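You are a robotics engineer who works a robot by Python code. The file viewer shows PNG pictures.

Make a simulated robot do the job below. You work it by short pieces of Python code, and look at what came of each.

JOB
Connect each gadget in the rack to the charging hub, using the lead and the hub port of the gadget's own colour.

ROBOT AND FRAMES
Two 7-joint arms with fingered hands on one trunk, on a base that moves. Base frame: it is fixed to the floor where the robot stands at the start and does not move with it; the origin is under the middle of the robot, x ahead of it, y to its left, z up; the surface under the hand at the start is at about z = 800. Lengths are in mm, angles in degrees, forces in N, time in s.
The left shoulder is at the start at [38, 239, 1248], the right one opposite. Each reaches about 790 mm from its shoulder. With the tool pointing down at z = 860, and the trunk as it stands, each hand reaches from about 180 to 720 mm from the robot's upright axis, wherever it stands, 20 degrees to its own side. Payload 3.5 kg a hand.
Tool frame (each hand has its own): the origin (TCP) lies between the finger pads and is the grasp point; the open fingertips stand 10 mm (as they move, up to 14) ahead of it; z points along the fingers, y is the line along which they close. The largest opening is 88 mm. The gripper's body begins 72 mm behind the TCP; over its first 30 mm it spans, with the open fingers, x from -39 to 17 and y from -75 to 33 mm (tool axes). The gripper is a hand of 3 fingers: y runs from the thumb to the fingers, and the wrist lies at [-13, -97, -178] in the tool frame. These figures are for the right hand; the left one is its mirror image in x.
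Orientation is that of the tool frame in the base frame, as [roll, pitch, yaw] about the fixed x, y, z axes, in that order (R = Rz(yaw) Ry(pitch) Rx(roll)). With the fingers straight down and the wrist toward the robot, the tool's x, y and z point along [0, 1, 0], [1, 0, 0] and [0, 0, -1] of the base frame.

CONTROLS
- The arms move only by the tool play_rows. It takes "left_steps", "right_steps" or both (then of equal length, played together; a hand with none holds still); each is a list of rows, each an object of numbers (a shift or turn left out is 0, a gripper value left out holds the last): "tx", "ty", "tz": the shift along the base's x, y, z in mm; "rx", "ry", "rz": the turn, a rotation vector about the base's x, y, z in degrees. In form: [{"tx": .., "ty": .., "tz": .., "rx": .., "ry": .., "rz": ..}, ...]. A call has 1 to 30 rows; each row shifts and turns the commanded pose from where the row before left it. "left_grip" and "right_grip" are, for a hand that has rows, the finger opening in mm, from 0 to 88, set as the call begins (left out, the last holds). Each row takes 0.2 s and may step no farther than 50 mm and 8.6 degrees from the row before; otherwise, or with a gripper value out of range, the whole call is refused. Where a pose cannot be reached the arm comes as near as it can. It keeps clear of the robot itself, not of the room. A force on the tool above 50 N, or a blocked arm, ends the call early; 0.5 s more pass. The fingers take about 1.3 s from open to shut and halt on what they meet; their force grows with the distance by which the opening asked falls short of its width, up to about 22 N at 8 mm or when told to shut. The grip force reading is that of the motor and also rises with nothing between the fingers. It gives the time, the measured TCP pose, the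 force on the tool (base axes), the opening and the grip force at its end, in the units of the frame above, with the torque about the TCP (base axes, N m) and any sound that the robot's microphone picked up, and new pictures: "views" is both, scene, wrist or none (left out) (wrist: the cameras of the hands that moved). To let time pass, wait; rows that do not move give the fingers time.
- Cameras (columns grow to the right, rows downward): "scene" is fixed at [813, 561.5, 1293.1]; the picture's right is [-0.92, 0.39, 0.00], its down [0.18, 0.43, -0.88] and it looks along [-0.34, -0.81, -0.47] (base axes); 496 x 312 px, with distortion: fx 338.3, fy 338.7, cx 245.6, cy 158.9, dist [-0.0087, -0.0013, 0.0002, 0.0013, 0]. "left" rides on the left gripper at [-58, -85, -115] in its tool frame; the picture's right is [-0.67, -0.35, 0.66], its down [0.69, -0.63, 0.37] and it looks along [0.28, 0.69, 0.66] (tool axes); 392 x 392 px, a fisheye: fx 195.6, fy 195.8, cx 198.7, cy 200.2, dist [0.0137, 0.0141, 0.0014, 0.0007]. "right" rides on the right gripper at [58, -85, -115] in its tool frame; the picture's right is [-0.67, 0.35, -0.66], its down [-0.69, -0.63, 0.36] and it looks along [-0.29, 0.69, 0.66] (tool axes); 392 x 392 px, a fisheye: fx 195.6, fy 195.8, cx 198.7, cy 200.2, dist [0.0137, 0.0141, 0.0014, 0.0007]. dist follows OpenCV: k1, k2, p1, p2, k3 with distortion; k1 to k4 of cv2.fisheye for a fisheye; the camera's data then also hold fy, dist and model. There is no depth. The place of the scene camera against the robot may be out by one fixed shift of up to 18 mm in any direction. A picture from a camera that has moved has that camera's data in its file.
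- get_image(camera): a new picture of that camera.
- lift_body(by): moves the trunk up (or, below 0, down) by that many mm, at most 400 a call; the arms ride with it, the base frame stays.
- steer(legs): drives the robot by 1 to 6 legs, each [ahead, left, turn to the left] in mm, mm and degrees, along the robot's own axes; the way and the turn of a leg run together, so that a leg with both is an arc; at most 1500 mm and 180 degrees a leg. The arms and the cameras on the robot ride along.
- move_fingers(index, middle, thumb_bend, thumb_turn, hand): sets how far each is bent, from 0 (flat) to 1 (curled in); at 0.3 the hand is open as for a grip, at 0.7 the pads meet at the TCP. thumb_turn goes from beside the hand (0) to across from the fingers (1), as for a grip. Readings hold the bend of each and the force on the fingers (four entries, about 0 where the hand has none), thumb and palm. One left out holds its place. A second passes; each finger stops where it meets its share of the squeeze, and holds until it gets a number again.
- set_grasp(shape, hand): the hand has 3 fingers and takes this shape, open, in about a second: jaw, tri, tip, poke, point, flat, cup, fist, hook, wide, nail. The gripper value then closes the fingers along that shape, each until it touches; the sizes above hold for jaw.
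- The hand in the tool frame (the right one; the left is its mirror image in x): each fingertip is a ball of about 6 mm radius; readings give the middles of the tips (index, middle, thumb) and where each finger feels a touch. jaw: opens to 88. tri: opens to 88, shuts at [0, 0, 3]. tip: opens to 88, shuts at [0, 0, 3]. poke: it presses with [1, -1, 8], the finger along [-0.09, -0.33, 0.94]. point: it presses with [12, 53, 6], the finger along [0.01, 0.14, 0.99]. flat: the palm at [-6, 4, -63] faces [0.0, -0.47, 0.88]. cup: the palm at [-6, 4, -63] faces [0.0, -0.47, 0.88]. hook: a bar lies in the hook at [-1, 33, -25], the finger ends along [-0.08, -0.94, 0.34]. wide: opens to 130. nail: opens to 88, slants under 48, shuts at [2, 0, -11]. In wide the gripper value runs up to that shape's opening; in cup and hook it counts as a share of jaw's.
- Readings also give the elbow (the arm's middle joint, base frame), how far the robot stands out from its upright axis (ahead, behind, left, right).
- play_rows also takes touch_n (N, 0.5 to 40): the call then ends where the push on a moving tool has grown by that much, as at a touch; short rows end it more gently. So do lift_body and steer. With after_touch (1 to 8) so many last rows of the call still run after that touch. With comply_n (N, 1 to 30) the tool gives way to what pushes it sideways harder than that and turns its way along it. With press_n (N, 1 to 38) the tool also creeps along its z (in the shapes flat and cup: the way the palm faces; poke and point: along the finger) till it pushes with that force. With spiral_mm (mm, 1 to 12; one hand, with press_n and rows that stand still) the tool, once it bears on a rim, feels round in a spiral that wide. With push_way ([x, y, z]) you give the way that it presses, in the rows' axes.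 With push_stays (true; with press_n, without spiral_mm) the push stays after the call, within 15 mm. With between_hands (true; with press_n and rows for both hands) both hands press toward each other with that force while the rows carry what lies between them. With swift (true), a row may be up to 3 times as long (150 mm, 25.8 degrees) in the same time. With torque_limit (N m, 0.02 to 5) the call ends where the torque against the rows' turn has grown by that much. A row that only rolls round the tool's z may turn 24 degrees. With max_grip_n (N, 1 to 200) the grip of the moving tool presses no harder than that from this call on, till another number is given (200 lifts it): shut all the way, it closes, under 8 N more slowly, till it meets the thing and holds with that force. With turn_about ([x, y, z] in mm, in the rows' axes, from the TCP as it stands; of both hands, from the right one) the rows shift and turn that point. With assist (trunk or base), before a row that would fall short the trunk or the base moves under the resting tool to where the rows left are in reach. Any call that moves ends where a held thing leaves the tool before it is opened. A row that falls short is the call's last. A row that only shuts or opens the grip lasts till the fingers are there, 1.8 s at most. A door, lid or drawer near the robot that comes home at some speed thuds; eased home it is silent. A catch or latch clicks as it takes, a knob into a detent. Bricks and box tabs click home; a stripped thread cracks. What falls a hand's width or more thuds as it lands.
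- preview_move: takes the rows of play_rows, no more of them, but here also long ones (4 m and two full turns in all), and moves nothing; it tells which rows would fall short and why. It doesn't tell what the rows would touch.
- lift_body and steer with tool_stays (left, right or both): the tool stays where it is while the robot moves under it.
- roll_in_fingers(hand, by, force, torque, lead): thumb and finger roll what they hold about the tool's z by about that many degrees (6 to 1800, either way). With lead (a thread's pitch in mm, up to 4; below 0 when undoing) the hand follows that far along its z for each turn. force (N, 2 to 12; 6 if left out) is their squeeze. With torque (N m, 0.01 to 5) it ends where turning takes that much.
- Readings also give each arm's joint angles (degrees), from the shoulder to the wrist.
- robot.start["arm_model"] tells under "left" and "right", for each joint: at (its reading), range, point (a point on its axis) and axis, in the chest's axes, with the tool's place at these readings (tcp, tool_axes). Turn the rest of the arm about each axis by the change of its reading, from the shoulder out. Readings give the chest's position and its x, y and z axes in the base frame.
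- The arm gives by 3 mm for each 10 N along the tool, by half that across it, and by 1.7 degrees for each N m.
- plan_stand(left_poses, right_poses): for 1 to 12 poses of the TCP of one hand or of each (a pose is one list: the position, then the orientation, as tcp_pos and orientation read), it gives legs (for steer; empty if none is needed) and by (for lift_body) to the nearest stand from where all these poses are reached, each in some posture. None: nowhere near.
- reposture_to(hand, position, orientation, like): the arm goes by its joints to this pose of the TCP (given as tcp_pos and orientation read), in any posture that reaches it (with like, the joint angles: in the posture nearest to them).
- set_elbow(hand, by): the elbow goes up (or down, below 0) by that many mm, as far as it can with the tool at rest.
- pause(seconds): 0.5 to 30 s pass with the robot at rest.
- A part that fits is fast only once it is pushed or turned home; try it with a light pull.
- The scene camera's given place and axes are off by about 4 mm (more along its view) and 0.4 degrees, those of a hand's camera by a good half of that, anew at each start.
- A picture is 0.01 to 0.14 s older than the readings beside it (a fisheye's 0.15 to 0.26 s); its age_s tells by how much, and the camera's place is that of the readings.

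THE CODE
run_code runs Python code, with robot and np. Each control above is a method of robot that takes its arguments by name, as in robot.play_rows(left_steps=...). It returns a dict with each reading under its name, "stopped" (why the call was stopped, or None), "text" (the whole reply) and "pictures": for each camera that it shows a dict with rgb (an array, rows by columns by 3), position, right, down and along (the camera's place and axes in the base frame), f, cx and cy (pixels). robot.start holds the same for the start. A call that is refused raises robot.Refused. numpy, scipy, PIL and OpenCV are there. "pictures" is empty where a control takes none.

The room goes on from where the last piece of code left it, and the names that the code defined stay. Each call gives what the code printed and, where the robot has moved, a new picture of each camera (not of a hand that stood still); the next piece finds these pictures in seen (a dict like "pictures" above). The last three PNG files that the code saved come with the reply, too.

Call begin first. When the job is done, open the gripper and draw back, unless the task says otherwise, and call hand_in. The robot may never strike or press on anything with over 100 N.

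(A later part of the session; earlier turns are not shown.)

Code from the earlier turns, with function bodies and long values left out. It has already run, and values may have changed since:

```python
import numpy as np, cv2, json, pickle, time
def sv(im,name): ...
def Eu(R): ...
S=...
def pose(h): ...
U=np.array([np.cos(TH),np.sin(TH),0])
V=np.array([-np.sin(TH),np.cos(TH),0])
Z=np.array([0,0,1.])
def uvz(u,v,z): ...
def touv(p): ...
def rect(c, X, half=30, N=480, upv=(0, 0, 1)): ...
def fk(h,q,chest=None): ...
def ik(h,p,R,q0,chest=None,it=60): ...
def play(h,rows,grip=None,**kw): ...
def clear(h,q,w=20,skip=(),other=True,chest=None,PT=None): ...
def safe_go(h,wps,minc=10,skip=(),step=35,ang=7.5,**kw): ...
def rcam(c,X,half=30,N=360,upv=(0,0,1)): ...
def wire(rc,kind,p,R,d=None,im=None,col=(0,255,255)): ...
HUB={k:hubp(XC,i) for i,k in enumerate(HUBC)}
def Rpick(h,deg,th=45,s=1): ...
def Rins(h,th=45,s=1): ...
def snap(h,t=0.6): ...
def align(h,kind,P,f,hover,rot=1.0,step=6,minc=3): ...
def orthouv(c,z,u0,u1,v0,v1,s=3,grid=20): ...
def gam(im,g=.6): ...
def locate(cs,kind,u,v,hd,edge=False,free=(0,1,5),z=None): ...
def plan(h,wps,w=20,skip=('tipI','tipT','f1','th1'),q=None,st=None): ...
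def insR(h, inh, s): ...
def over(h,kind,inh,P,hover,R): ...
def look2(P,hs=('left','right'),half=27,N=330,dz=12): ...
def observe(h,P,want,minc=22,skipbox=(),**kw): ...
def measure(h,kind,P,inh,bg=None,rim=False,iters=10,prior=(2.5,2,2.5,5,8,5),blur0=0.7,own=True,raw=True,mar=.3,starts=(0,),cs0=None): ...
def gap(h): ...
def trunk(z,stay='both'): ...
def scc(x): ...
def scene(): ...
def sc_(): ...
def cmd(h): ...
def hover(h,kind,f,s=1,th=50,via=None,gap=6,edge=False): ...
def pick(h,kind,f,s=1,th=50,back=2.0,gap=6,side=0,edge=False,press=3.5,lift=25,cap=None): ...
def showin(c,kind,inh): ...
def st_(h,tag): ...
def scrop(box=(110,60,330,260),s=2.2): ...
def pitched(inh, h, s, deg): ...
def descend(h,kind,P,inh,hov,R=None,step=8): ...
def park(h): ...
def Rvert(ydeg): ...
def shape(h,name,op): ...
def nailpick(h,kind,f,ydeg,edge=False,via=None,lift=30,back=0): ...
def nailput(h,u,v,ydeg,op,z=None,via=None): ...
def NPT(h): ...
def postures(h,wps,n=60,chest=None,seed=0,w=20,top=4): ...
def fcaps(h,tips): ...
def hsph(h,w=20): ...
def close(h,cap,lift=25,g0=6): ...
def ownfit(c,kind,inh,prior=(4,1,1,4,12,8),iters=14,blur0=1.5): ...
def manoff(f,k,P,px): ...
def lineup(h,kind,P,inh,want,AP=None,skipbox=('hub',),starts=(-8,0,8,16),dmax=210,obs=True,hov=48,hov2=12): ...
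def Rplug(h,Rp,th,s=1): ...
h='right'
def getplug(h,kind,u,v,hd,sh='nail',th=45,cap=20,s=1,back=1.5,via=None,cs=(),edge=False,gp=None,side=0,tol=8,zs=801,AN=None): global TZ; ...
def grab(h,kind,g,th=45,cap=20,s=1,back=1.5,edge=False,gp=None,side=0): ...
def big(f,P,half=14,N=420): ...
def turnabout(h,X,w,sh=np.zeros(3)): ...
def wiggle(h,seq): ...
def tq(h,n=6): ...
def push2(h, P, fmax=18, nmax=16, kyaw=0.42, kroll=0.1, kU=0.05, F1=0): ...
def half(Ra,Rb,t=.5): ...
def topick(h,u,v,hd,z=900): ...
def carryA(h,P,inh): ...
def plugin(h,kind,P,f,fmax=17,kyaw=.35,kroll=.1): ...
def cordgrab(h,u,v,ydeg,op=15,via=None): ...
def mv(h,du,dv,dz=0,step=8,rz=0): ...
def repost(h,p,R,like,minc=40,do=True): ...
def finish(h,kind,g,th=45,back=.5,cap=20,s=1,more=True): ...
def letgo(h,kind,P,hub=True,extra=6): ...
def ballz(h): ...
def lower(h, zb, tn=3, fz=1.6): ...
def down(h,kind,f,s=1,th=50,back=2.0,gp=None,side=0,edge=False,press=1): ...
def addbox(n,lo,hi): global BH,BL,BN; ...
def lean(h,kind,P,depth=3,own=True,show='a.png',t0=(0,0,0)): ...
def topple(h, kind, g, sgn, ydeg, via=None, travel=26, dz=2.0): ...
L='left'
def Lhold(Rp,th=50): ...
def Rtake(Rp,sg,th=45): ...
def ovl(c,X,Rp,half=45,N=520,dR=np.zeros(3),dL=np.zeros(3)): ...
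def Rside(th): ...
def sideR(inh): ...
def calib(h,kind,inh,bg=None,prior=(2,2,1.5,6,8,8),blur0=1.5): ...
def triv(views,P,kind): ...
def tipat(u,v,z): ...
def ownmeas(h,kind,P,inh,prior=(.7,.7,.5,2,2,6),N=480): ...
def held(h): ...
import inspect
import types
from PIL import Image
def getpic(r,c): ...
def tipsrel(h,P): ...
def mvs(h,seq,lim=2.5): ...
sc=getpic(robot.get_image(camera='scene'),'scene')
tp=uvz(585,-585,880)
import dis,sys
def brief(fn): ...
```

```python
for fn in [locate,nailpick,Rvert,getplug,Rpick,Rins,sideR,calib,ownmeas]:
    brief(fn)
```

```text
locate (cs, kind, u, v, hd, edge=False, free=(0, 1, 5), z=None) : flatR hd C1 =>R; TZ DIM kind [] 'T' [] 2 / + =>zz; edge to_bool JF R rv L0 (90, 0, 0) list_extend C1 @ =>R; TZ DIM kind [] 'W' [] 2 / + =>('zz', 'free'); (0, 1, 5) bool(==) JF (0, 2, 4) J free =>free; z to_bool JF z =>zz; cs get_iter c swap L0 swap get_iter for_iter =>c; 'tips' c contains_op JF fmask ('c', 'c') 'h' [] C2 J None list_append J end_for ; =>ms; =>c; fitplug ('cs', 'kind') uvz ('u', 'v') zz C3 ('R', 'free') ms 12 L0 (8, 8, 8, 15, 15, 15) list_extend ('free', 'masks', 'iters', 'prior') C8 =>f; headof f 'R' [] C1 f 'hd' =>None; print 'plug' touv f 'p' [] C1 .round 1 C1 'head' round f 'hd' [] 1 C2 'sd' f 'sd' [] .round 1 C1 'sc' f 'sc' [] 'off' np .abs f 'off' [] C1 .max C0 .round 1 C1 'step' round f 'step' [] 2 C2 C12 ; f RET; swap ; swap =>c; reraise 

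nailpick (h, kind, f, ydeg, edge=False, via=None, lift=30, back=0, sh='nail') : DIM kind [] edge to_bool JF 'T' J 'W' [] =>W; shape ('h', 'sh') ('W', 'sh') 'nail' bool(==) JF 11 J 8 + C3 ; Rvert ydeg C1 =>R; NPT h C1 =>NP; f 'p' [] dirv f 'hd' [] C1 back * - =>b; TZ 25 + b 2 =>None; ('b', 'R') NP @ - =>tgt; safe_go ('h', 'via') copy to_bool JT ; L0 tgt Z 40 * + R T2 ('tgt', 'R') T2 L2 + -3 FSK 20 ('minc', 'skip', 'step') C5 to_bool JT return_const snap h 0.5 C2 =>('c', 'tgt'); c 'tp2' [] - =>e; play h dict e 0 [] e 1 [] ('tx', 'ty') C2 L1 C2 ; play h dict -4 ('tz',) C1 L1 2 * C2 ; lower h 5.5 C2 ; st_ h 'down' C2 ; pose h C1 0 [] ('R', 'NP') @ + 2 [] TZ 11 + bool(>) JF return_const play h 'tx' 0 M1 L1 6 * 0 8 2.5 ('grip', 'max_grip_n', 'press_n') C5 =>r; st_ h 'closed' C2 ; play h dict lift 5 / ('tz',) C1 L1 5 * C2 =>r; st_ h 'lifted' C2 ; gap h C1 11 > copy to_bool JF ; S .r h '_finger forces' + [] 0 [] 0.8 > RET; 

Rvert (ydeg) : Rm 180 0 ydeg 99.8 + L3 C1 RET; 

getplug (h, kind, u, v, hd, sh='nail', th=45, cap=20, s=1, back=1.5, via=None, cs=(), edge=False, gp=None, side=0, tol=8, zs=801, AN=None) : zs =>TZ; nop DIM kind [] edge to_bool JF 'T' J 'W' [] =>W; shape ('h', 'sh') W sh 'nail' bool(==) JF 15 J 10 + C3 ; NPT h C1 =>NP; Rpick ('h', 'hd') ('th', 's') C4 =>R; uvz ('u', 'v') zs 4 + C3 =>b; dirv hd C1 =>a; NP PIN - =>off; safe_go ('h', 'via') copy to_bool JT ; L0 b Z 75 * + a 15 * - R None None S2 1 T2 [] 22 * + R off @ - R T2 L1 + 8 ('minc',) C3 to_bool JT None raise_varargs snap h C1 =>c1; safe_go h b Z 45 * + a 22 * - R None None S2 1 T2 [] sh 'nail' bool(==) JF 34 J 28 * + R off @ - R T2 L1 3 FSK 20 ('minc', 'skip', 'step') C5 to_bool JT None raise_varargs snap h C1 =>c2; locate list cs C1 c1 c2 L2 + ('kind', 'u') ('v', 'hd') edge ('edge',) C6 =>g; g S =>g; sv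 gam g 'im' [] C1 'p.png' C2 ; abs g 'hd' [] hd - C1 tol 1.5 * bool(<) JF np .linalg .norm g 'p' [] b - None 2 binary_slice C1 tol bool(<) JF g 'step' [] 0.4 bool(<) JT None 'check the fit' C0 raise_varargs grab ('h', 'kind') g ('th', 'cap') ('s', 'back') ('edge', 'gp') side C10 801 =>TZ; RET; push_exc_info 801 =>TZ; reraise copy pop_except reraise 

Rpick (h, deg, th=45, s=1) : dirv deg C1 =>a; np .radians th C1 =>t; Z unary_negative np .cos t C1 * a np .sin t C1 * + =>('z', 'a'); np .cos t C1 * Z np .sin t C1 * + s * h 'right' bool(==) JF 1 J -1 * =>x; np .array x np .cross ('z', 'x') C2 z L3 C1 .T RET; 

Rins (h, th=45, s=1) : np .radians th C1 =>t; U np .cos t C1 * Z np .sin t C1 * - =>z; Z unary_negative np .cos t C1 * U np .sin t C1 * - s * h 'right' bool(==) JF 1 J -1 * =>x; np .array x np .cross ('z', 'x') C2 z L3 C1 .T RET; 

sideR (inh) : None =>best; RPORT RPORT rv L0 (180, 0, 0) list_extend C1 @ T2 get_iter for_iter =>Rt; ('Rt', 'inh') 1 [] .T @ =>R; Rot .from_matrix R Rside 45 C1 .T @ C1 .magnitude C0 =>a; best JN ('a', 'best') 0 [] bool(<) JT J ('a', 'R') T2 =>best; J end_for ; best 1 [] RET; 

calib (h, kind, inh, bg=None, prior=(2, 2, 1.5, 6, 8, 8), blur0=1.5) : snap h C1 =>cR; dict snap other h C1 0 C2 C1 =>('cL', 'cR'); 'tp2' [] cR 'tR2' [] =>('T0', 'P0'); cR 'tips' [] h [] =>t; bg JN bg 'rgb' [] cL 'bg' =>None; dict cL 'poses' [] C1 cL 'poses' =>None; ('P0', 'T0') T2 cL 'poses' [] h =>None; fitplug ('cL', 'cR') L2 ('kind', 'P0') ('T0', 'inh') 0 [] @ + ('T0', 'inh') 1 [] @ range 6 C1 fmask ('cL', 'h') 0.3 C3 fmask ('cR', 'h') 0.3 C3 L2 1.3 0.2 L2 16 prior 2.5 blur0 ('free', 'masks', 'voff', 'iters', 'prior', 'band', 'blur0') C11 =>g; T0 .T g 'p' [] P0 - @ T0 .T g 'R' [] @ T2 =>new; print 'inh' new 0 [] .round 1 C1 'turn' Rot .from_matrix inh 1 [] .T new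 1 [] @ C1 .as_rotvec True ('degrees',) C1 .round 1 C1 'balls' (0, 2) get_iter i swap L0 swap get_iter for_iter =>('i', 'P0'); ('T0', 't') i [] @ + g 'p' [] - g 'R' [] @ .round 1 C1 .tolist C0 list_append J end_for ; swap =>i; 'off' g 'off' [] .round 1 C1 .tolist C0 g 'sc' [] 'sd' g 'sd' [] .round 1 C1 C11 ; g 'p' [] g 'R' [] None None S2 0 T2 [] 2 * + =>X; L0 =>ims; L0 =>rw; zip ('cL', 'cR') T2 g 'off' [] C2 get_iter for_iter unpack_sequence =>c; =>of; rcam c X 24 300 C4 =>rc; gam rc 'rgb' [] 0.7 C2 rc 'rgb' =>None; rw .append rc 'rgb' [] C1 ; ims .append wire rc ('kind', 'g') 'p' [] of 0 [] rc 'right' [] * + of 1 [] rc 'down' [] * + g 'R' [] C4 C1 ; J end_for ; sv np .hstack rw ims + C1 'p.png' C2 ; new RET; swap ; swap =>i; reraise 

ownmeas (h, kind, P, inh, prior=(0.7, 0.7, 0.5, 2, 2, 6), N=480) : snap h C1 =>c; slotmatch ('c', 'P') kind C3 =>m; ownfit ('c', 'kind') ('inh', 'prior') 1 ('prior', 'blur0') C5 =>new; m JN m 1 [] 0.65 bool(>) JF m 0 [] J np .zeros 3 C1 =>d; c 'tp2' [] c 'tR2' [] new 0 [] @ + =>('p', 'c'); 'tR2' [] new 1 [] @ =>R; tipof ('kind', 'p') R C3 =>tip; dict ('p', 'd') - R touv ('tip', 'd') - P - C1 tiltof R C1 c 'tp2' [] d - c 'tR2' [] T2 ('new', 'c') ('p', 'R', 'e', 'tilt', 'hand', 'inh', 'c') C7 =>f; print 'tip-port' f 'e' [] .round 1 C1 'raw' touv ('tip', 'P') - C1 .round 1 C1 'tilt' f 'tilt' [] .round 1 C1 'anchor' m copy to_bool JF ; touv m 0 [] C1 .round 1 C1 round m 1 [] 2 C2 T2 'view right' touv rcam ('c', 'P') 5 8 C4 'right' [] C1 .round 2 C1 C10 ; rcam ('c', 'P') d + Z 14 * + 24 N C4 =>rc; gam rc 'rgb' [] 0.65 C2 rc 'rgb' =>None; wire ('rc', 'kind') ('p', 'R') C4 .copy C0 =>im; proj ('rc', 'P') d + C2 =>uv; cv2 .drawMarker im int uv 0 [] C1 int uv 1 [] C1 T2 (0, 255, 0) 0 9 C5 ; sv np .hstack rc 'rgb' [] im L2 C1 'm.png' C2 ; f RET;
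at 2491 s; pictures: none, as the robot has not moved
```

```python
print(touv(pose(L)[0]))
R0=cmd(h)[1]
wps=[(uvz(560,-330,980),half(R0,Rvert(30))),(uvz(510,-150,900),Rvert(4))]
plan(h,wps)
plan(h,wps+[(uvz(521,-130,800),Rvert(4)),(uvz(521,-130,830),Rvert(4)),(uvz(480,-200,830),Rvert(50)),(uvz(500,-250,830),Rvert(100)),(uvz(540,-240,800),Rvert(130))])
```

```text
[ 538.99  166.39 1039.2 ]
[  21   43  -13  120   48 -106   44] 0.0 (100.5, 'fore1.00', 'bar') el [ 227. -432. 1027.]
[  16   21  -24  120   41 -107   66] 0.0 (120.0, 'f2', 'table') el [ 208. -330.  959.]
every row is in reach
[  21   43  -13  120   48 -106   44] 0.0 (100.5, 'fore1.00', 'bar') el [ 227. -432. 1027.]
[  16   21  -24  120   41 -107   66] 0.0 (120.0, 'f2', 'table') el [ 208. -330.  959.]
[ 15  21 -34 103  26 -83  63] 0.0 (20.0, 'f2', 'table') el [ 201. -328.  956.]
[ 16  21 -31 108  29 -90  64] 0.0 (50.0, 'f2', 'table') el [ 204. -326.  957.]
[ 18  52 -37 109  70 -58   6] 0.0 (50.0, 'f2', 'table') el [ 204. -460. 1045.]
[ 34  52 -43  83 122 -83 -59] 0.0 (50.0, 'f2', 'table') el [ 272. -450. 1079.]
[  49   36  -49   50  130 -108  -83] 0.0 (20.0, 'f2', 'table') el [ 348. -363. 1076.]
every row is in reach
at 2491 s; pictures: scene
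```

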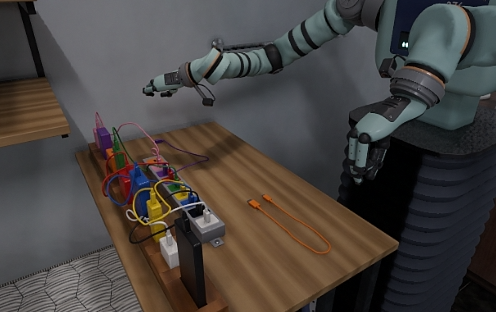

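```python
shape(h,'nail',24)
print(safe_go(h,wps,minc=20))
c1=snap(h)
print(safe_go(h,[(uvz(490,-110,850),Rvert(4))],minc=10))
c2=snap(h)
gA=locate([c1,c2],'A',521,-130,-86); gC=locate([c1,c2],'C',480,-135,-86)
sv(np.vstack([gam(gA['im']),gam(gC['im'])]),'a.png')
sv(orthouv(c1,803,380,640,-260,120,2.2,20),'b.png')
```

```text
True
True
plug [ 521.7 -129.6  805. ] head -86.4 sd [0.5 0.6 0.6] sc [15.7 14.3] off 0.4 step 0.07
plug [ 480.5 -134.9  804. ] head -87.7 sd [0.5 0.5 0.5] sc [11.6 14. ] off 0.3 step 0.13
at 2497 s; pictures: scene, right, a.png, b.png
```

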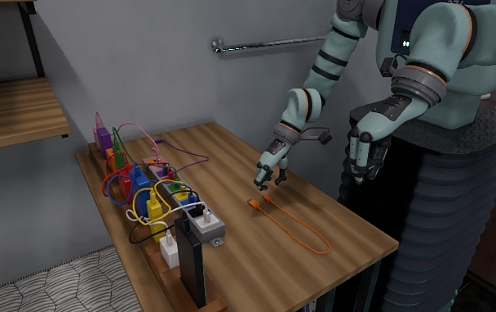

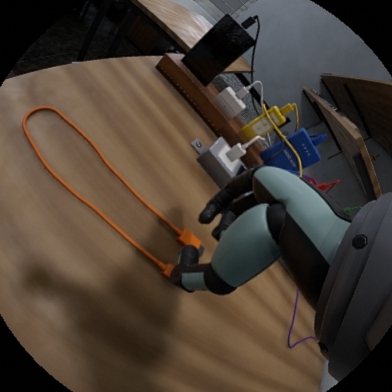

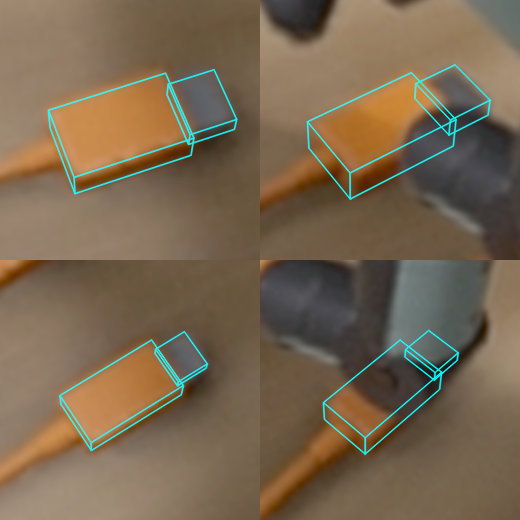

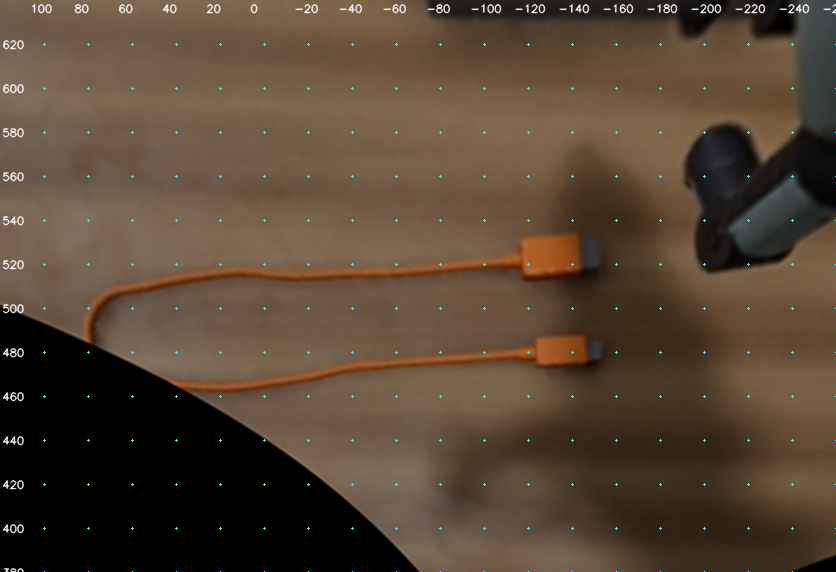

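```python
plan(h,[(uvz(480,-135,800),Rvert(2)),(uvz(450,-200,830),Rvert(10)),(uvz(420,-280,830),Rvert(60)),(uvz(440,-300,830),Rvert(110)),(uvz(460,-290,800),Rvert(135))])
for hd in (20,45,70):
    plan(h,[(uvz(470,-290,900),Rpick(h,hd,45)),(uvz(460,-290,815),Rpick(h,hd,45))])
```

```text
[ 10  23 -35 110  23 -86  68] 0.0 (20.0, 'f2', 'table') el [ 168. -339.  952.]
[  4  39 -30 122  35 -81  59] 0.0 (30.0, 'f2', 'table') el [ 138. -415.  988.]
[ 14  74 -45 112  92 -38 -24] 0.1 (46.4, 'fore1.00', 'bar') el [ 172. -518. 1135.]
[ 30  65 -49  90 131 -82 -73] 0.0 (48.0, 'fore1.00', 'bar') el [ 239. -488. 1116.]
[  40   53  -55   74  133 -101  -86] 0.0 (20.0, 'f2', 'table') el [ 290. -442. 1092.]
every row is in reach
[-15   6  -6 130  -3 -75 113] 0.0 (75.1, 'f2', 'table') el [  34. -267.  939.]
[-19   8  -9 116 -16 -57 120] 0.0 (24.9, 'f2', 'table') el [  14. -272.  945.]
every row is in reach
[-17  23   0 128  27 -60  90] 0.0 (76.0, 'f2', 'table') el [  26. -355.  964.]
[-20  20  -4 114  17 -40  83] 0.0 (24.9, 'f2', 'table') el [  11. -338.  962.]
every row is in reach
[-14  42   0 119  64 -47  58] 0.0 (76.7, 'f2', 'table') el [  51. -439. 1012.]
[-15  38  -7 106  65 -33  41] 0.0 (24.9, 'f2', 'table') el [  45. -420.  997.]
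every row is in reach
at 2497 s; pictures: scene
```

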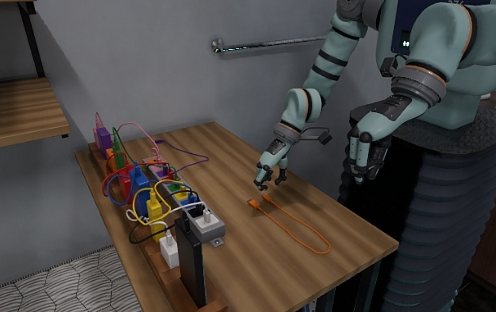

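```python
ok=nailpick(h,'C',gC,2.3,lift=12)
print(ok,gap(h))
```

```text
down gap 33.8 ff 3.8 0.0 Fz 3.9 ballz [5.7, 7.3] 
  closed gap 22.0 ff 7.9 5.9 Fz 2.3 ballz [5.0, 5.9] 
  lifted gap 22.8 ff 6.2 6.2 Fz -1.0 ballz [14.0, 16.2] 
True 22.8
at 2508 s; pictures: scene, right
```

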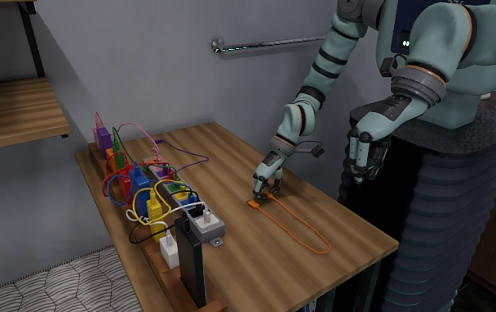

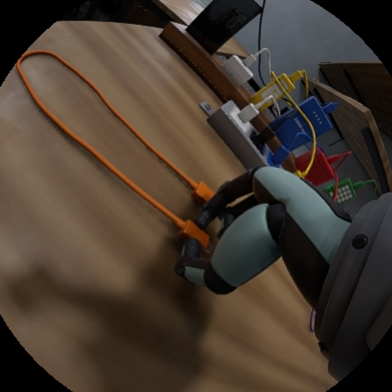

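```python
z0=touv(cmd(h)[0])[2]; print(z0)
def vp(u,v,hd,z): return (uvz(u,v,z),Rvert(hd+90))
wp=[vp(455,-200,-92,z0+4),vp(428,-265,-70,z0+4),vp(435,-305,-25,z0+4),vp(465,-315,15,z0+4),vp(490,-298,45,z0+2)]
print(safe_go(h,wp,minc=5,step=14,ang=6))
print(gap(h),S.r['right_finger forces'])
lower(h,6.5)
st_(h,'put')
play(h,[{}]*5,grip=22)
mv(h,0,0,30); mv(h,0,0,50,step=20)
c=snap(h)
sv(orthouv(c,803,340,640,-440,60,2,20),'b.png')
```

```text
807.0999999999999
True
21.6 [6.5, 0.1, 0.0, 0.0, 6.3, 0.0]
  put gap 21.6 ff 6.4 6.4 Fz -1.0 ballz [6.2, 6.7]
at 2522 s; pictures: scene, right, b.png
```

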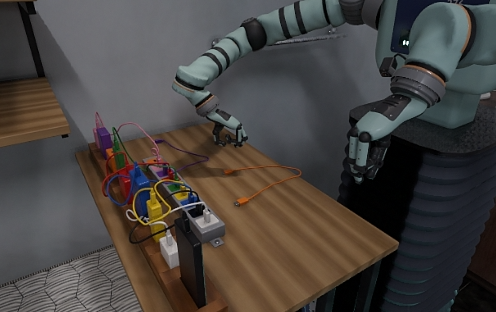

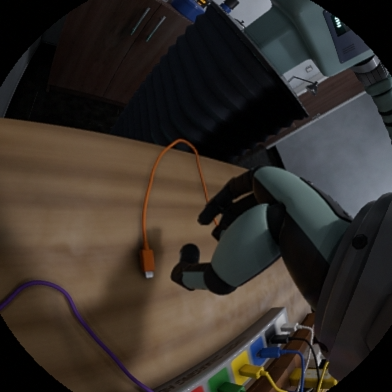

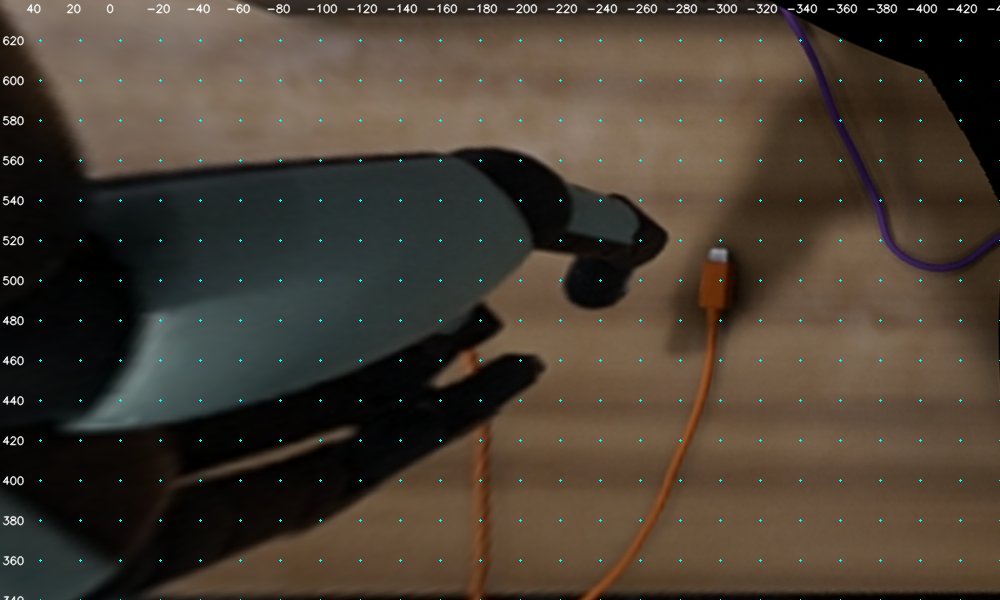

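```python
R0=cmd(h)[1]
wp=[(uvz(500,-280,930),Rvert(110)),(uvz(510,-220,920),Rpick(h,20,45))]
plan(h,wp)
print(safe_go(h,wp,minc=15))
c=snap(h)
sv(orthouv(c,803,300,640,-440,60,2,20),'b.png')
```

```text
[ 47  67 -53  89 142 -90 -62] 0.0 (93.4, 'fore1.00', 'bar') el [ 288. -480. 1167.]
[ 33  52 -64 128 130 123 -64] 0.3 (53.9, 'fore1.00', 'bar') el [ 261. -446. 1069.]
every row is in reach
True
at 2529 s; pictures: scene, right, b.png
```

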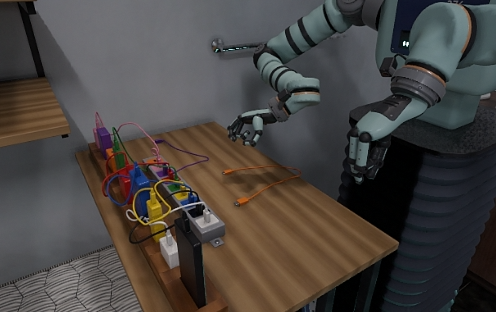

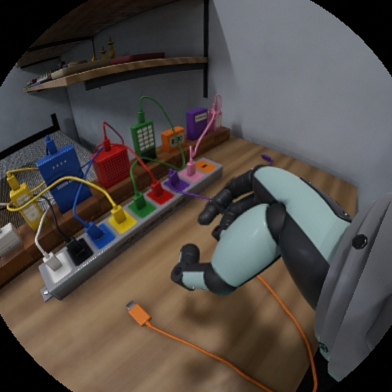

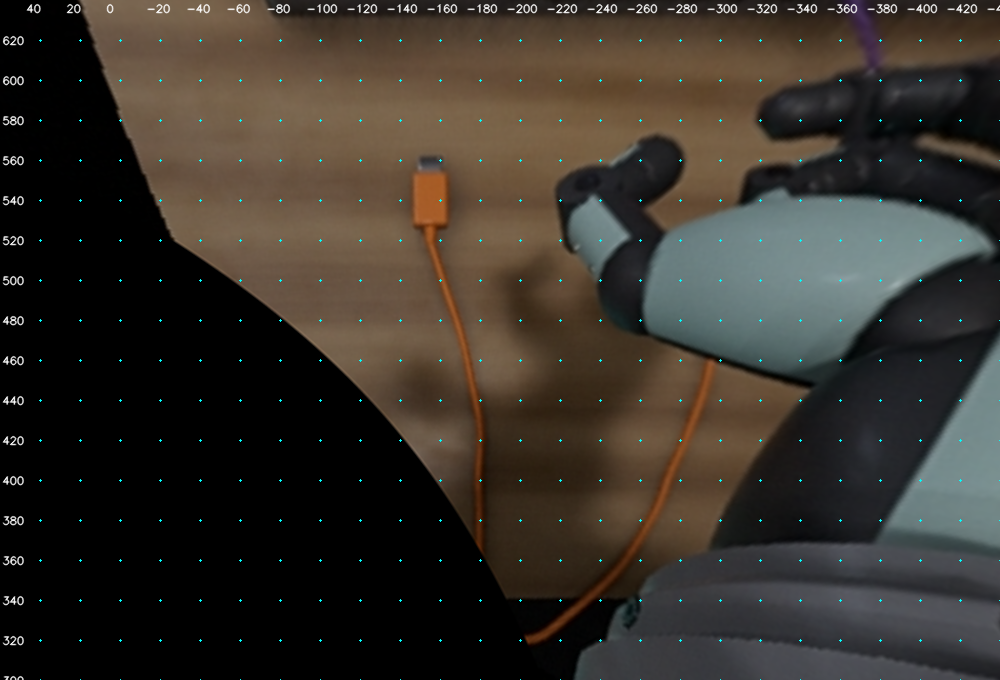

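```python
brief(repost)
q,e=None,None
tp=uvz(520,-215,940); Rt=Rpick(h,20,45)
print(ik(h,tp,Rt,np.array([-10,10,-6,130,0,-80,110.])))
repost(h,tp,Rt,[-10,15,-10,130,5,-80,110],do=False)
```

```text
repost (h, p, R, like, minc=40, do=True) : ik h ('p', 'R') np .array like float C2 60 ('it',) C5 unpack_sequence =>q1; =>e; np .array S .r h '_joint angles' + [] float C2 =>q0; S .r h '_width' + [] =>w; min h q0 q1 w T4 <code> make_function set_function_attribute np .linspace 0 1 25 C3 get_iter C0 <code> make_function ('key',) C2 =>cl; print 'repost' np .round q1 C1 round e 1 C2 cl C4 ; do to_bool JF e 1 bool(>) JT cl 0 [] minc bool(<) JF return_const upd robot .reposture_to h p get_iter x swap L0 swap get_iter for_iter =>x; float x C1 list_append J end_for ; swap =>x; Rot .from_matrix R C1 .as_euler 'xyz' True ('degrees',) C2 get_iter x swap L0 swap get_iter for_iter =>x; float x C1 list_append J end_for ; swap =>x; q1 get_iter x swap L0 swap get_iter for_iter =>x; float x C1 list_append J end_for ; swap =>x; ('hand', 'position', 'orientation', 'like') C4 C1 =>r; S .cmd .pop h None C2 ; print r 'stopped' [] np .round r h '_joint angles' + [] C1 C2 ; r 'stopped' [] to_bool unary_not RET; swap ; swap =>x; reraise swap ; swap =>x; reraise swap ; swap =>x; reraise 

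(array([ -2.57,  -3.26, -13.06, 127.01,  -9.37, -88.66, 116.25]), np.float64(0.4363181331798697))
repost [ -2.  -1. -14. 127.  -8. -91. 119.] 0.0 (67.5, 'tipT', 'o:cam')
at 2529 s; pictures: none, as the robot has not moved
```

```python
print(safe_go(h,[(uvz(520,-230,1000),Rt)],minc=20))
print(repost(h,uvz(530,-230,1000),Rt,[0,5,-14,130,-5,-95,115]))
print(S.r['right_joint angles'])
plan(h,[(uvz(525,-180,880),Rpick(h,0,45)),(uvz(535,-155,810),Rpick(h,0,45))])
```

```text
True
repost [   6.   -3.   -8.  133.    1. -104.  115.] 0.1 (85.4, 'th1', 'o:cam')
None [  20.   37.  -31.  134.   36. -130.  171.]
True
[19.6, 37.3, -31.1, 134.0, 35.8, -129.9, 171.1]
[   8    4  -31  107  -10 -116  168] 0.0 (89.9, 'f2', 'table') el [ 160. -244.  934.]
[  7  -4 -28  89 -26 -98 168] 0.0 (19.9, 'f2', 'table') el [ 152. -203.  935.]
every row is in reach
at 2534 s; pictures: scene, right
```

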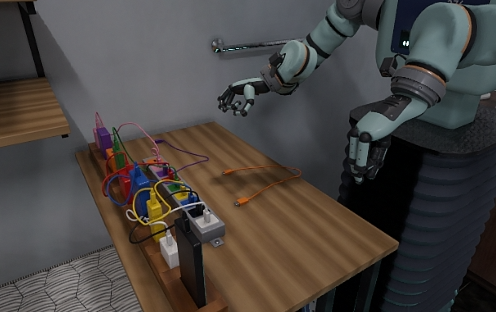

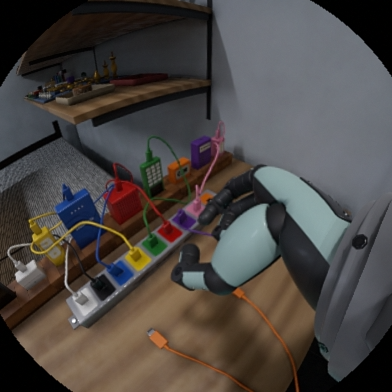

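```python
p,R=pose(h); print(touv(p),Eu(R),Eu(Rt), Eu(cmd(h)[1]))
print(fk(h,np.array(S.r['right_joint angles']))[:2])
print(robot.start['arm_model']['right'] if False else [j['range'] for j in robot.start['arm_model']['right']['joints']] if 'joints' in robot.start['arm_model']['right'] else robot.start['arm_model']['right'])
```

```text
[ 530.52 -231.58 1000.8 ] [-179.8  -45.1   29.7] [180.  -45.   29.8] [-179.8  -45.1   29.7]
(array([ 558.9 , -136.04, 1002.71]), array([[ 0.61,  0.5 ,  0.62],
       [ 0.35, -0.87,  0.35],
       [ 0.71,  0.  , -0.7 ]]))
{'at': [13.46, 130.86, -24.34, 122.13, 110.36, -31.63, 38.02], 'range': [[-66.0, 170.0], [-23.0, 147.0], [-147.0, 147.0], [2.0, 144.0], [-164.0, 164.0], [-164.0, 164.0], [-172.0, 172.0]], 'point': [[37.8, -171.1, 1.4], [42.5, -238.3, 2.0], [33.9, -306.9, 60.3], [42.1, -472.7, 193.3], [134.8, -473.3, 168.7], [305.0, -428.5, 86.0], [340.3, -428.4, 43.9]], 'axis': [[-0.0006, -0.9549, 0.297], [-0.9722, -0.069, -0.2238], [-0.0946, -0.7585, 0.6447], [0.2055, 0.6188, 0.7582], [0.8752, 0.2305, -0.4253], [0.7314, -0.6808, -0.0399], [0.6429, 0.0009, -0.766]], 'slides': [False, False, False, False, False, False, False], 'tcp': [411.0, -415.7, -86.5], 'tool_axes': [[-0.0019, 1.0, -0.0005], [0.9986, 0.0019, 0.0524], [0.0524, -0.0004, -0.9986]]}
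at 2534 s; pictures: none, as the robot has not moved
```

```python
inh=getplug(h,'A',541,-155,0,back=0.5,cs=[c])
print(held(h),gap(h),S.r['right_joint angles'])
```

```text
plug [ 538.4 -154.6  805. ] head -0.3 sd [0.4 0.4 0.4] sc [11.6  7.6 12.3] off 0.6 step 0.33
  down gap 39.8 ff 0.0 0.0 Fz 1.9 ballz [7.9, 8.0] 
  closed gap 26.7 ff 3.0 5.3 Fz 4.0 ballz [6.2, 6.3] 
  tight gap 24.9 ff 7.8 7.8 Fz -0.4 ballz [28.4, 28.9] 
in-hand change [-1.5  0.7 -1. ] [-4.3 -3.6  1.9] [15.7]
theta 41.4 inh [  0.   -2.2 -10.3] tips [[2.1, 10.9, -10.4], [1.5, -14.0, -11.9]]
True 24.9 [10.5, -1.1, -30.5, 90.5, -19.1, -104.9, 171.1]
at 2550 s; pictures: scene, right, p.png
```

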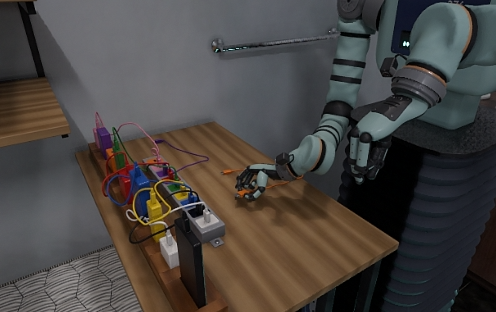

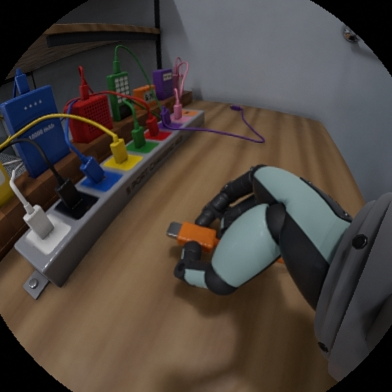

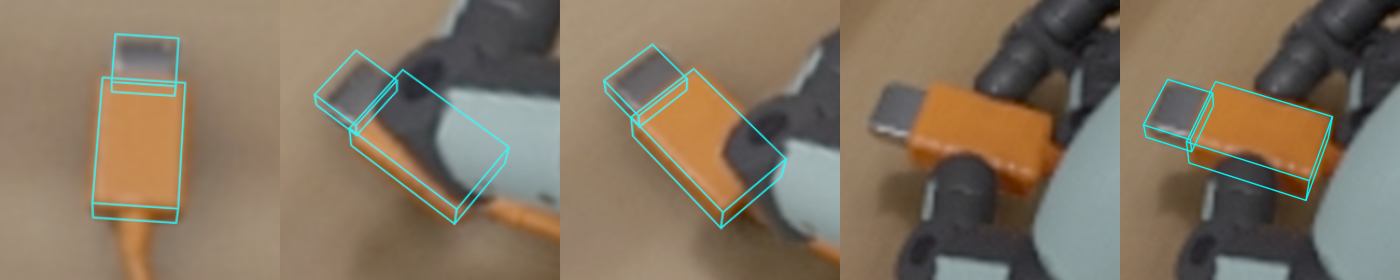

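```python
P=HUB['orange']; print(touv(P))
Ri=insR(h,inh,1)
wp=carryA(h,P,inh)
for p_,R_ in wp: print(np.round(touv(p_)),Eu(R_))
wp=wp[:3]+[(over(h,'A',inh,P-U*55-V*5,45,Ri),Ri)]
plan(h,wp)
```

```text
[ 659.67 -424.84  831.78]
[ 539. -155.  875.] [179.5 -44.6   9.7]
[ 585. -310.  925.] [180.  -45.   69.8]
[ 605. -450.  935.] [152.22   0.95 126.55]
[ 648. -438.  912.] [ 176.97   48.52 -176.75]
[ 668. -423.  897.] [ 176.97   48.52 -176.75]
[  10   -3  -28  100  -18 -111  164] 0.0 (58.1, 'f2', 'table') el [ 165. -204.  936.]
[ 14  66 -30 106  39 -35 106] 0.2 (58.1, 'fore1.00', 'bar') el [ 182. -502. 1104.]
[ 36  83 -63  79  10  25  58] 0.0 (34.0, 'fore0.50', 'bar') el [ 216. -521. 1200.]
[ 36  74 -60  72 -21  38   9] 0.2 (34.1, 'fore0.50', 'bar') el [ 235. -507. 1164.]
every row is in reach
at 2550 s; pictures: scene
```

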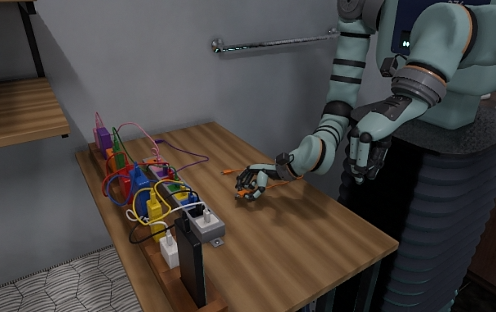

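```python
wp=[wp[0],(uvz(575,-260,925),wp[1][1]),(uvz(590,-360,935),wp[2][1]),(uvz(595,-410,915),Ri)]
plan(h,wp)
print(safe_go(h,wp,minc=15,step=25,ang=6))
print(held(h),gap(h),S.r['right_joint angles'],S.r['right_elbow'])
c=snap(h)
sv(showin(c,'A',inh),'p.png')
sv(scrop(),'a.png')
```

```text
[  10   -3  -28  100  -18 -111  164] 0.0 (58.1, 'f2', 'table') el [ 165. -204.  936.]
[ 14  59 -29 112  34 -45 112] 0.1 (76.1, 'fore1.00', 'bar') el [ 184. -484. 1073.]
[ 27  80 -50  97  10   3  64] 0.0 (51.6, 'fore1.00', 'bar') el [ 201. -522. 1179.]
[ 30  79 -52  83 -27  32  19] 0.5 (50.0, 'fore0.50', 'bar') el [ 211. -518. 1176.]
every row is in reach
True
True 22.8 [30.9, 79.5, -54.5, 84.5, -26.1, 30.2, 19.6] [300.2, -474.7, 1176.9]
at 2560 s; pictures: scene, right, p.png, a.png
```

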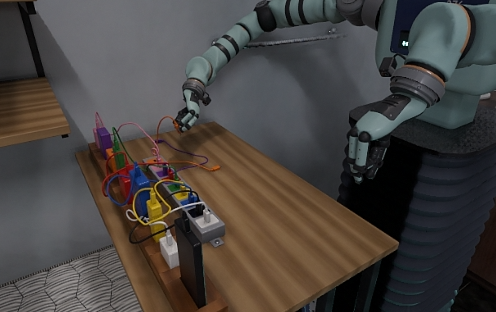

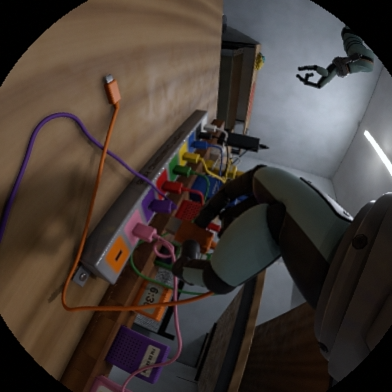

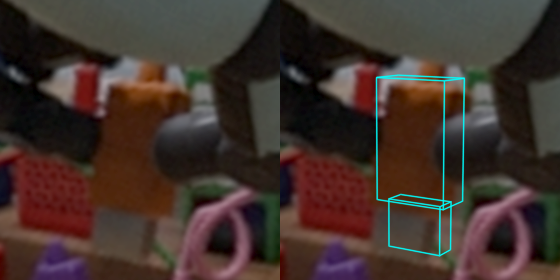

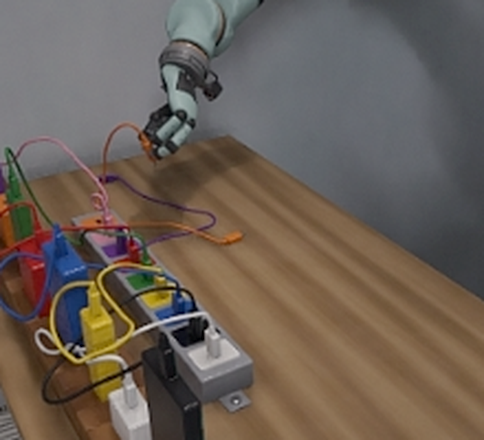

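```python
inh=ownfit(c,'A',inh)
sv(showin(c,'A',inh),'p.png')
print(S.r['right_finger forces'],S.r['right_fingertips'])
trunk(1160)
print(S.r['right_joint angles'],touv(S.r['right_elbow']),clear(h,S.r['right_joint angles'],15))
Ri=insR(h,inh,1)
plan(h,[(over(h,'A',inh,P-U*50,30,Ri),Ri),(over(h,'A',inh,P,12,Ri),Ri),(over(h,'A',inh,P,-10,Ri),Ri)])
```

```text
in-hand change [ 1.4 -0.3  0.2] [-1.9  4.  -3.4] [11.]
[7.8, 0.0, 0.0, 0.1, 7.9, 0.0] [[2.6, 9.4, -9.9], [-7.4, -2.0, -49.1], [2.9, -13.4, -11.6]]
trunk None [90.2, 14.0, 1161.2]
[30.7, 92.6, -47.9, 96.7, -23.8, 29.0, 26.1] [ 205.38 -534.76 1164.5 ] (38.9, 'fore0.75', 'bar')
[ 40  87 -58  88 -34  30  34] 0.0 (38.1, 'fore0.75', 'bar') el [ 236. -526. 1145.]
[ 48  77 -61  74 -39  36  33] 0.0 (39.6, 'f2', 'hub') el [ 279. -505. 1115.]
[ 46  74 -61  71 -39  36  30] 0.0 (17.6, 'f2', 'hub') el [ 282. -500. 1099.]
every row is in reach
at 2562 s; pictures: scene, p.png
```

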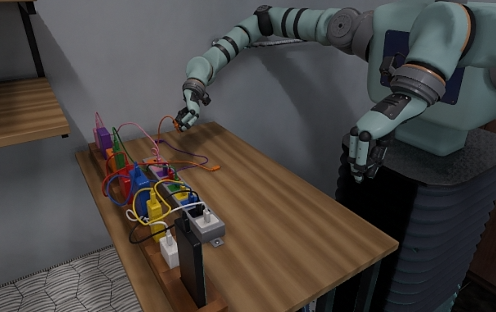

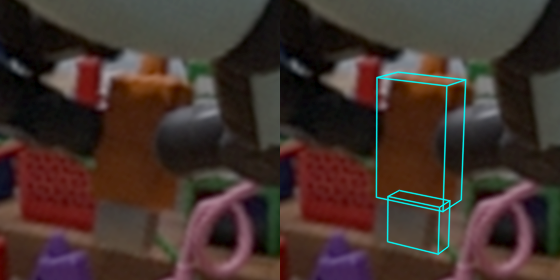

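```python
S.fw=U
print(safe_go(h,[(over(h,'A',inh,P-U*40-V*3,42,Ri),Ri)],minc=10,step=12,ang=4))
S.el=(.3,.48)
print(observe(L,P,(-.82,.42,.38),skipbox=('hub',),dmax=260))
cL=snap(L); cR=snap(h,0)
sv(np.hstack([gam(rect(c_,P+Z*25,55,520),0.7) for c_ in (cL,cR)]),'a.png')
```

```text
True
view left True of 49 D 260 dir [-0.72  0.59  0.37] tcp [ 608. -230.  884.] (47.6, 'tipT', 'hub')
True
at 2567 s; pictures: scene, right, left, a.png
```

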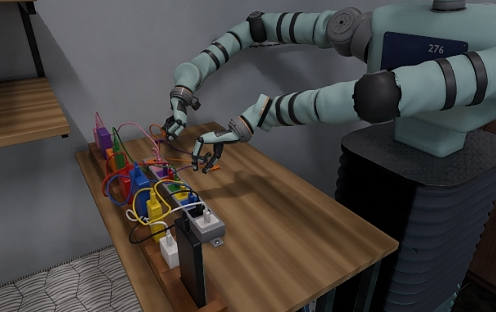

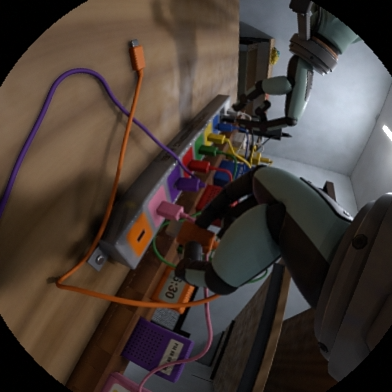

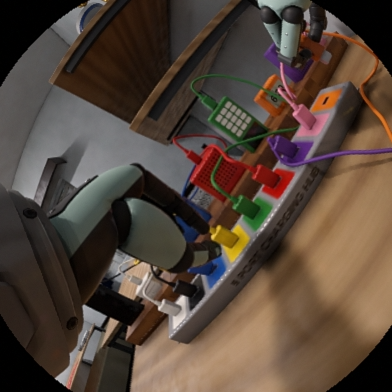

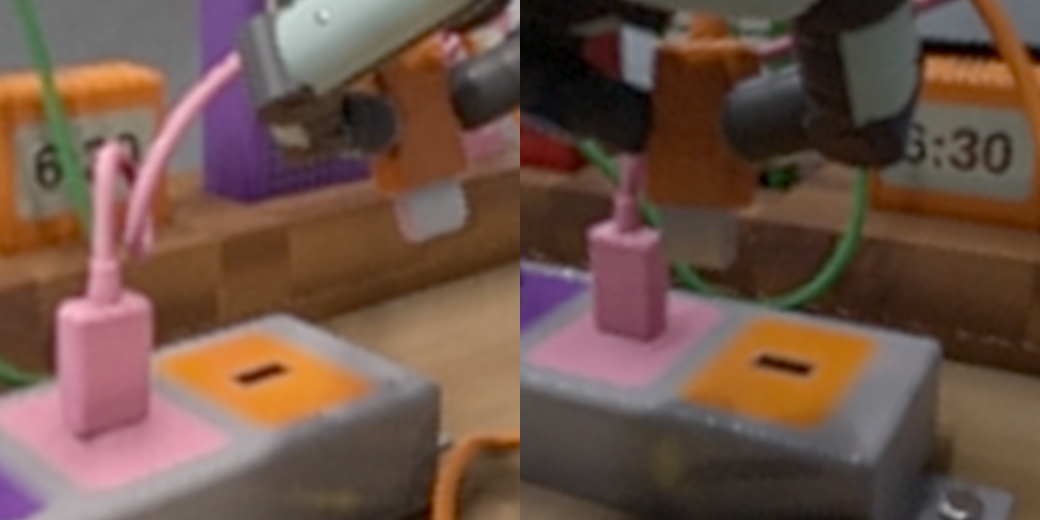

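```python
S.bg=cL
print(safe_go(h,[(over(h,'A',inh,P-U*30-V*3,18,Ri),Ri),(over(h,'A',inh,P-V*1,13,Ri),Ri)],minc=5,step=8,ang=4))
print(held(h),gap(h),S.r['right_ft_force'],S.r['right_finger forces'])
f=measure(h,'A',P,inh,bg=S.bg,starts=(-8,0,8))
S.f=f
sv(f['im2'],'m.png')
```

```text
True
True 22.9 [-0.5, -1.0, 0.0] [8.9, 0.0, 0.0, 0.0, 8.8, 0.1]
starts [(-8, 0.75), (0, 0.71), (8, 0.63)]
tip-port [-6.5 -2.5 12.7] tilt [-6.5 14.1 -4.7] anch [(1.2, 0.99), (1.7, 0.96)] sd [0.2 0.4 0.5 2.7 1.6 1.1] sc [14.3 15.8] centre-ball [ 0.6 -1.1  1. ]
at 2570 s; pictures: scene, right, m.png
```

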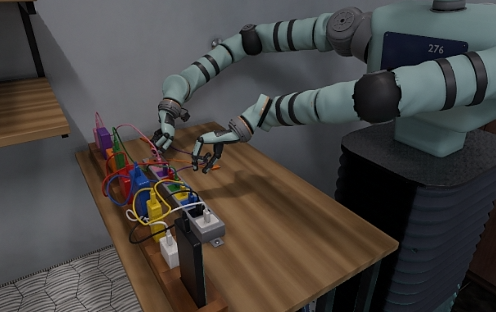

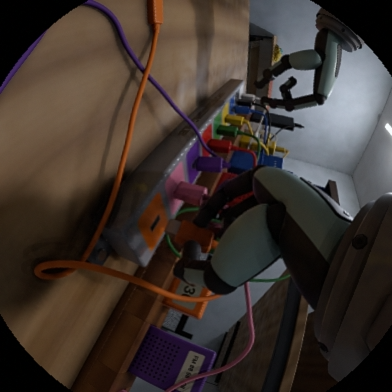

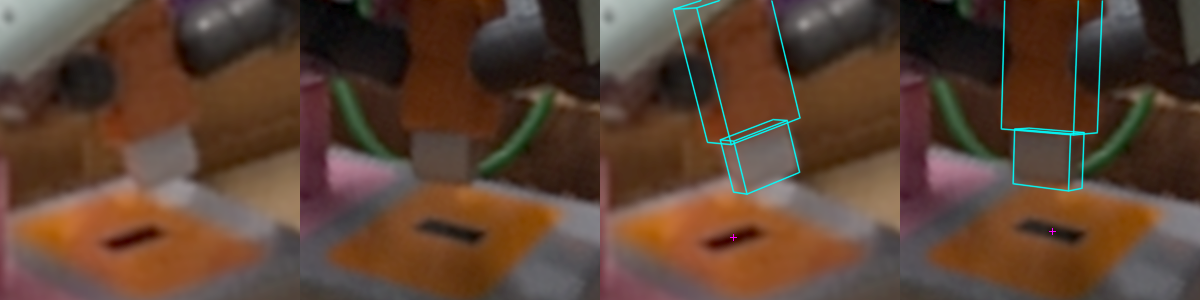

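```python
cL=snap(L,0); cR=snap(h,0)
ims=[];ims2=[]
for c_ in (cL,cR):
    rc=rcam(c_,P+Z*24,30,600); rc['rgb']=gam(rc['rgb'],0.65); ims.append(rc['rgb'].copy())
    ims2.append(wire(rc,'A',f['p'],f['R']))
sv(np.vstack([np.hstack(ims),np.hstack(ims2)]),'a.png')
print(f['inh'][0], Eu(f['inh'][1]), Eu(inh[1]))
```

```text
[  1.76  -2.68 -10.26] [-177.33  -31.2    -6.82] [172.1  -45.04   2.43]
at 2570 s; pictures: a.png
```

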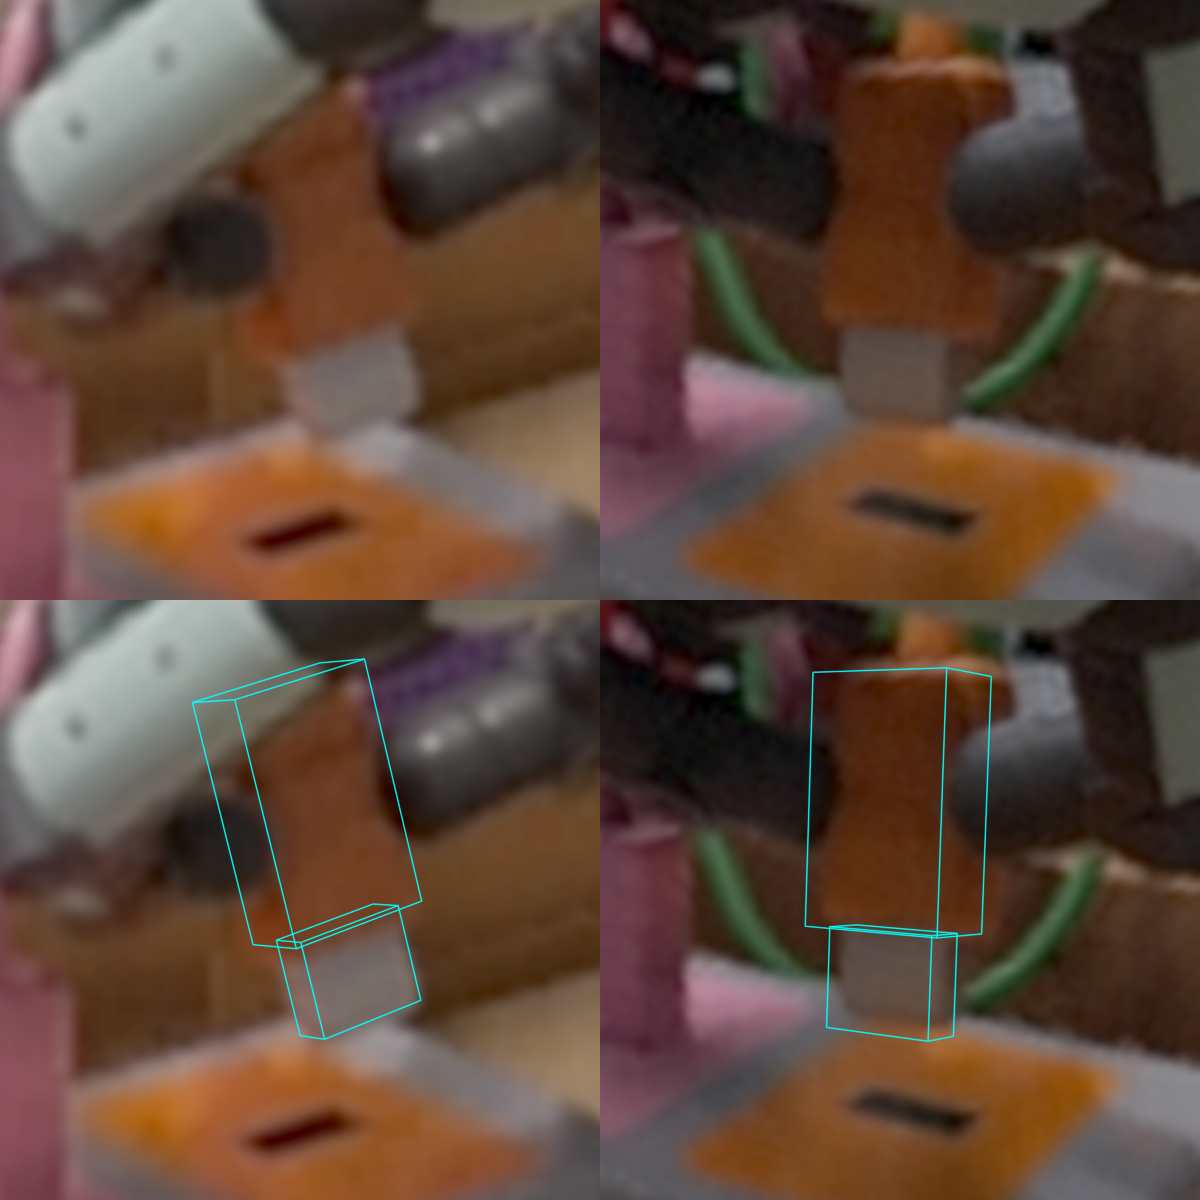

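```python
print(align(h,'A',P,f,7))
print(held(h),gap(h),S.r['right_ft_force'],S.r['right_finger forces'],touv(S.r['right_elbow']))
f=measure(h,'A',P,f['inh'],bg=S.bg,starts=(-5,0,5),prior=(1.5,1.5,1.5,3,5,3))
S.f=f
sv(f['im2'],'m.png'); sv(big(f,P),'a.png')
```

```text
True
True 23.5 [1.0, 0.0, 0.2] [8.7, 0.0, 0.0, 0.0, 8.7, 0.0] [ 256.24 -501.74 1059.9 ]
starts [(-5, 0.44), (0, 0.32), (5, 0.39)]
tip-port [0.  0.4 7.2] tilt [ 1.1  4.7 -0.4] anch [(1.2, 0.99), (1.4, 0.85)] sd [0.3 0.4 0.5 2.  1.7 1.2] sc [10.1 15.1] centre-ball [ 1.2 -1.2  1.2]
Traceback (most recent call last):
  File "code315", line 5, in <module>
    sv(f['im2'],'m.png'); sv(big(f,P),'a.png')
                          ~~^^^^^^^^^^^^^^^^^^
TypeError: int() argument must be a string, a bytes-like object or a real number, not 'NoneType'
at 2572 s; pictures: scene, right, m.png, b.png
```

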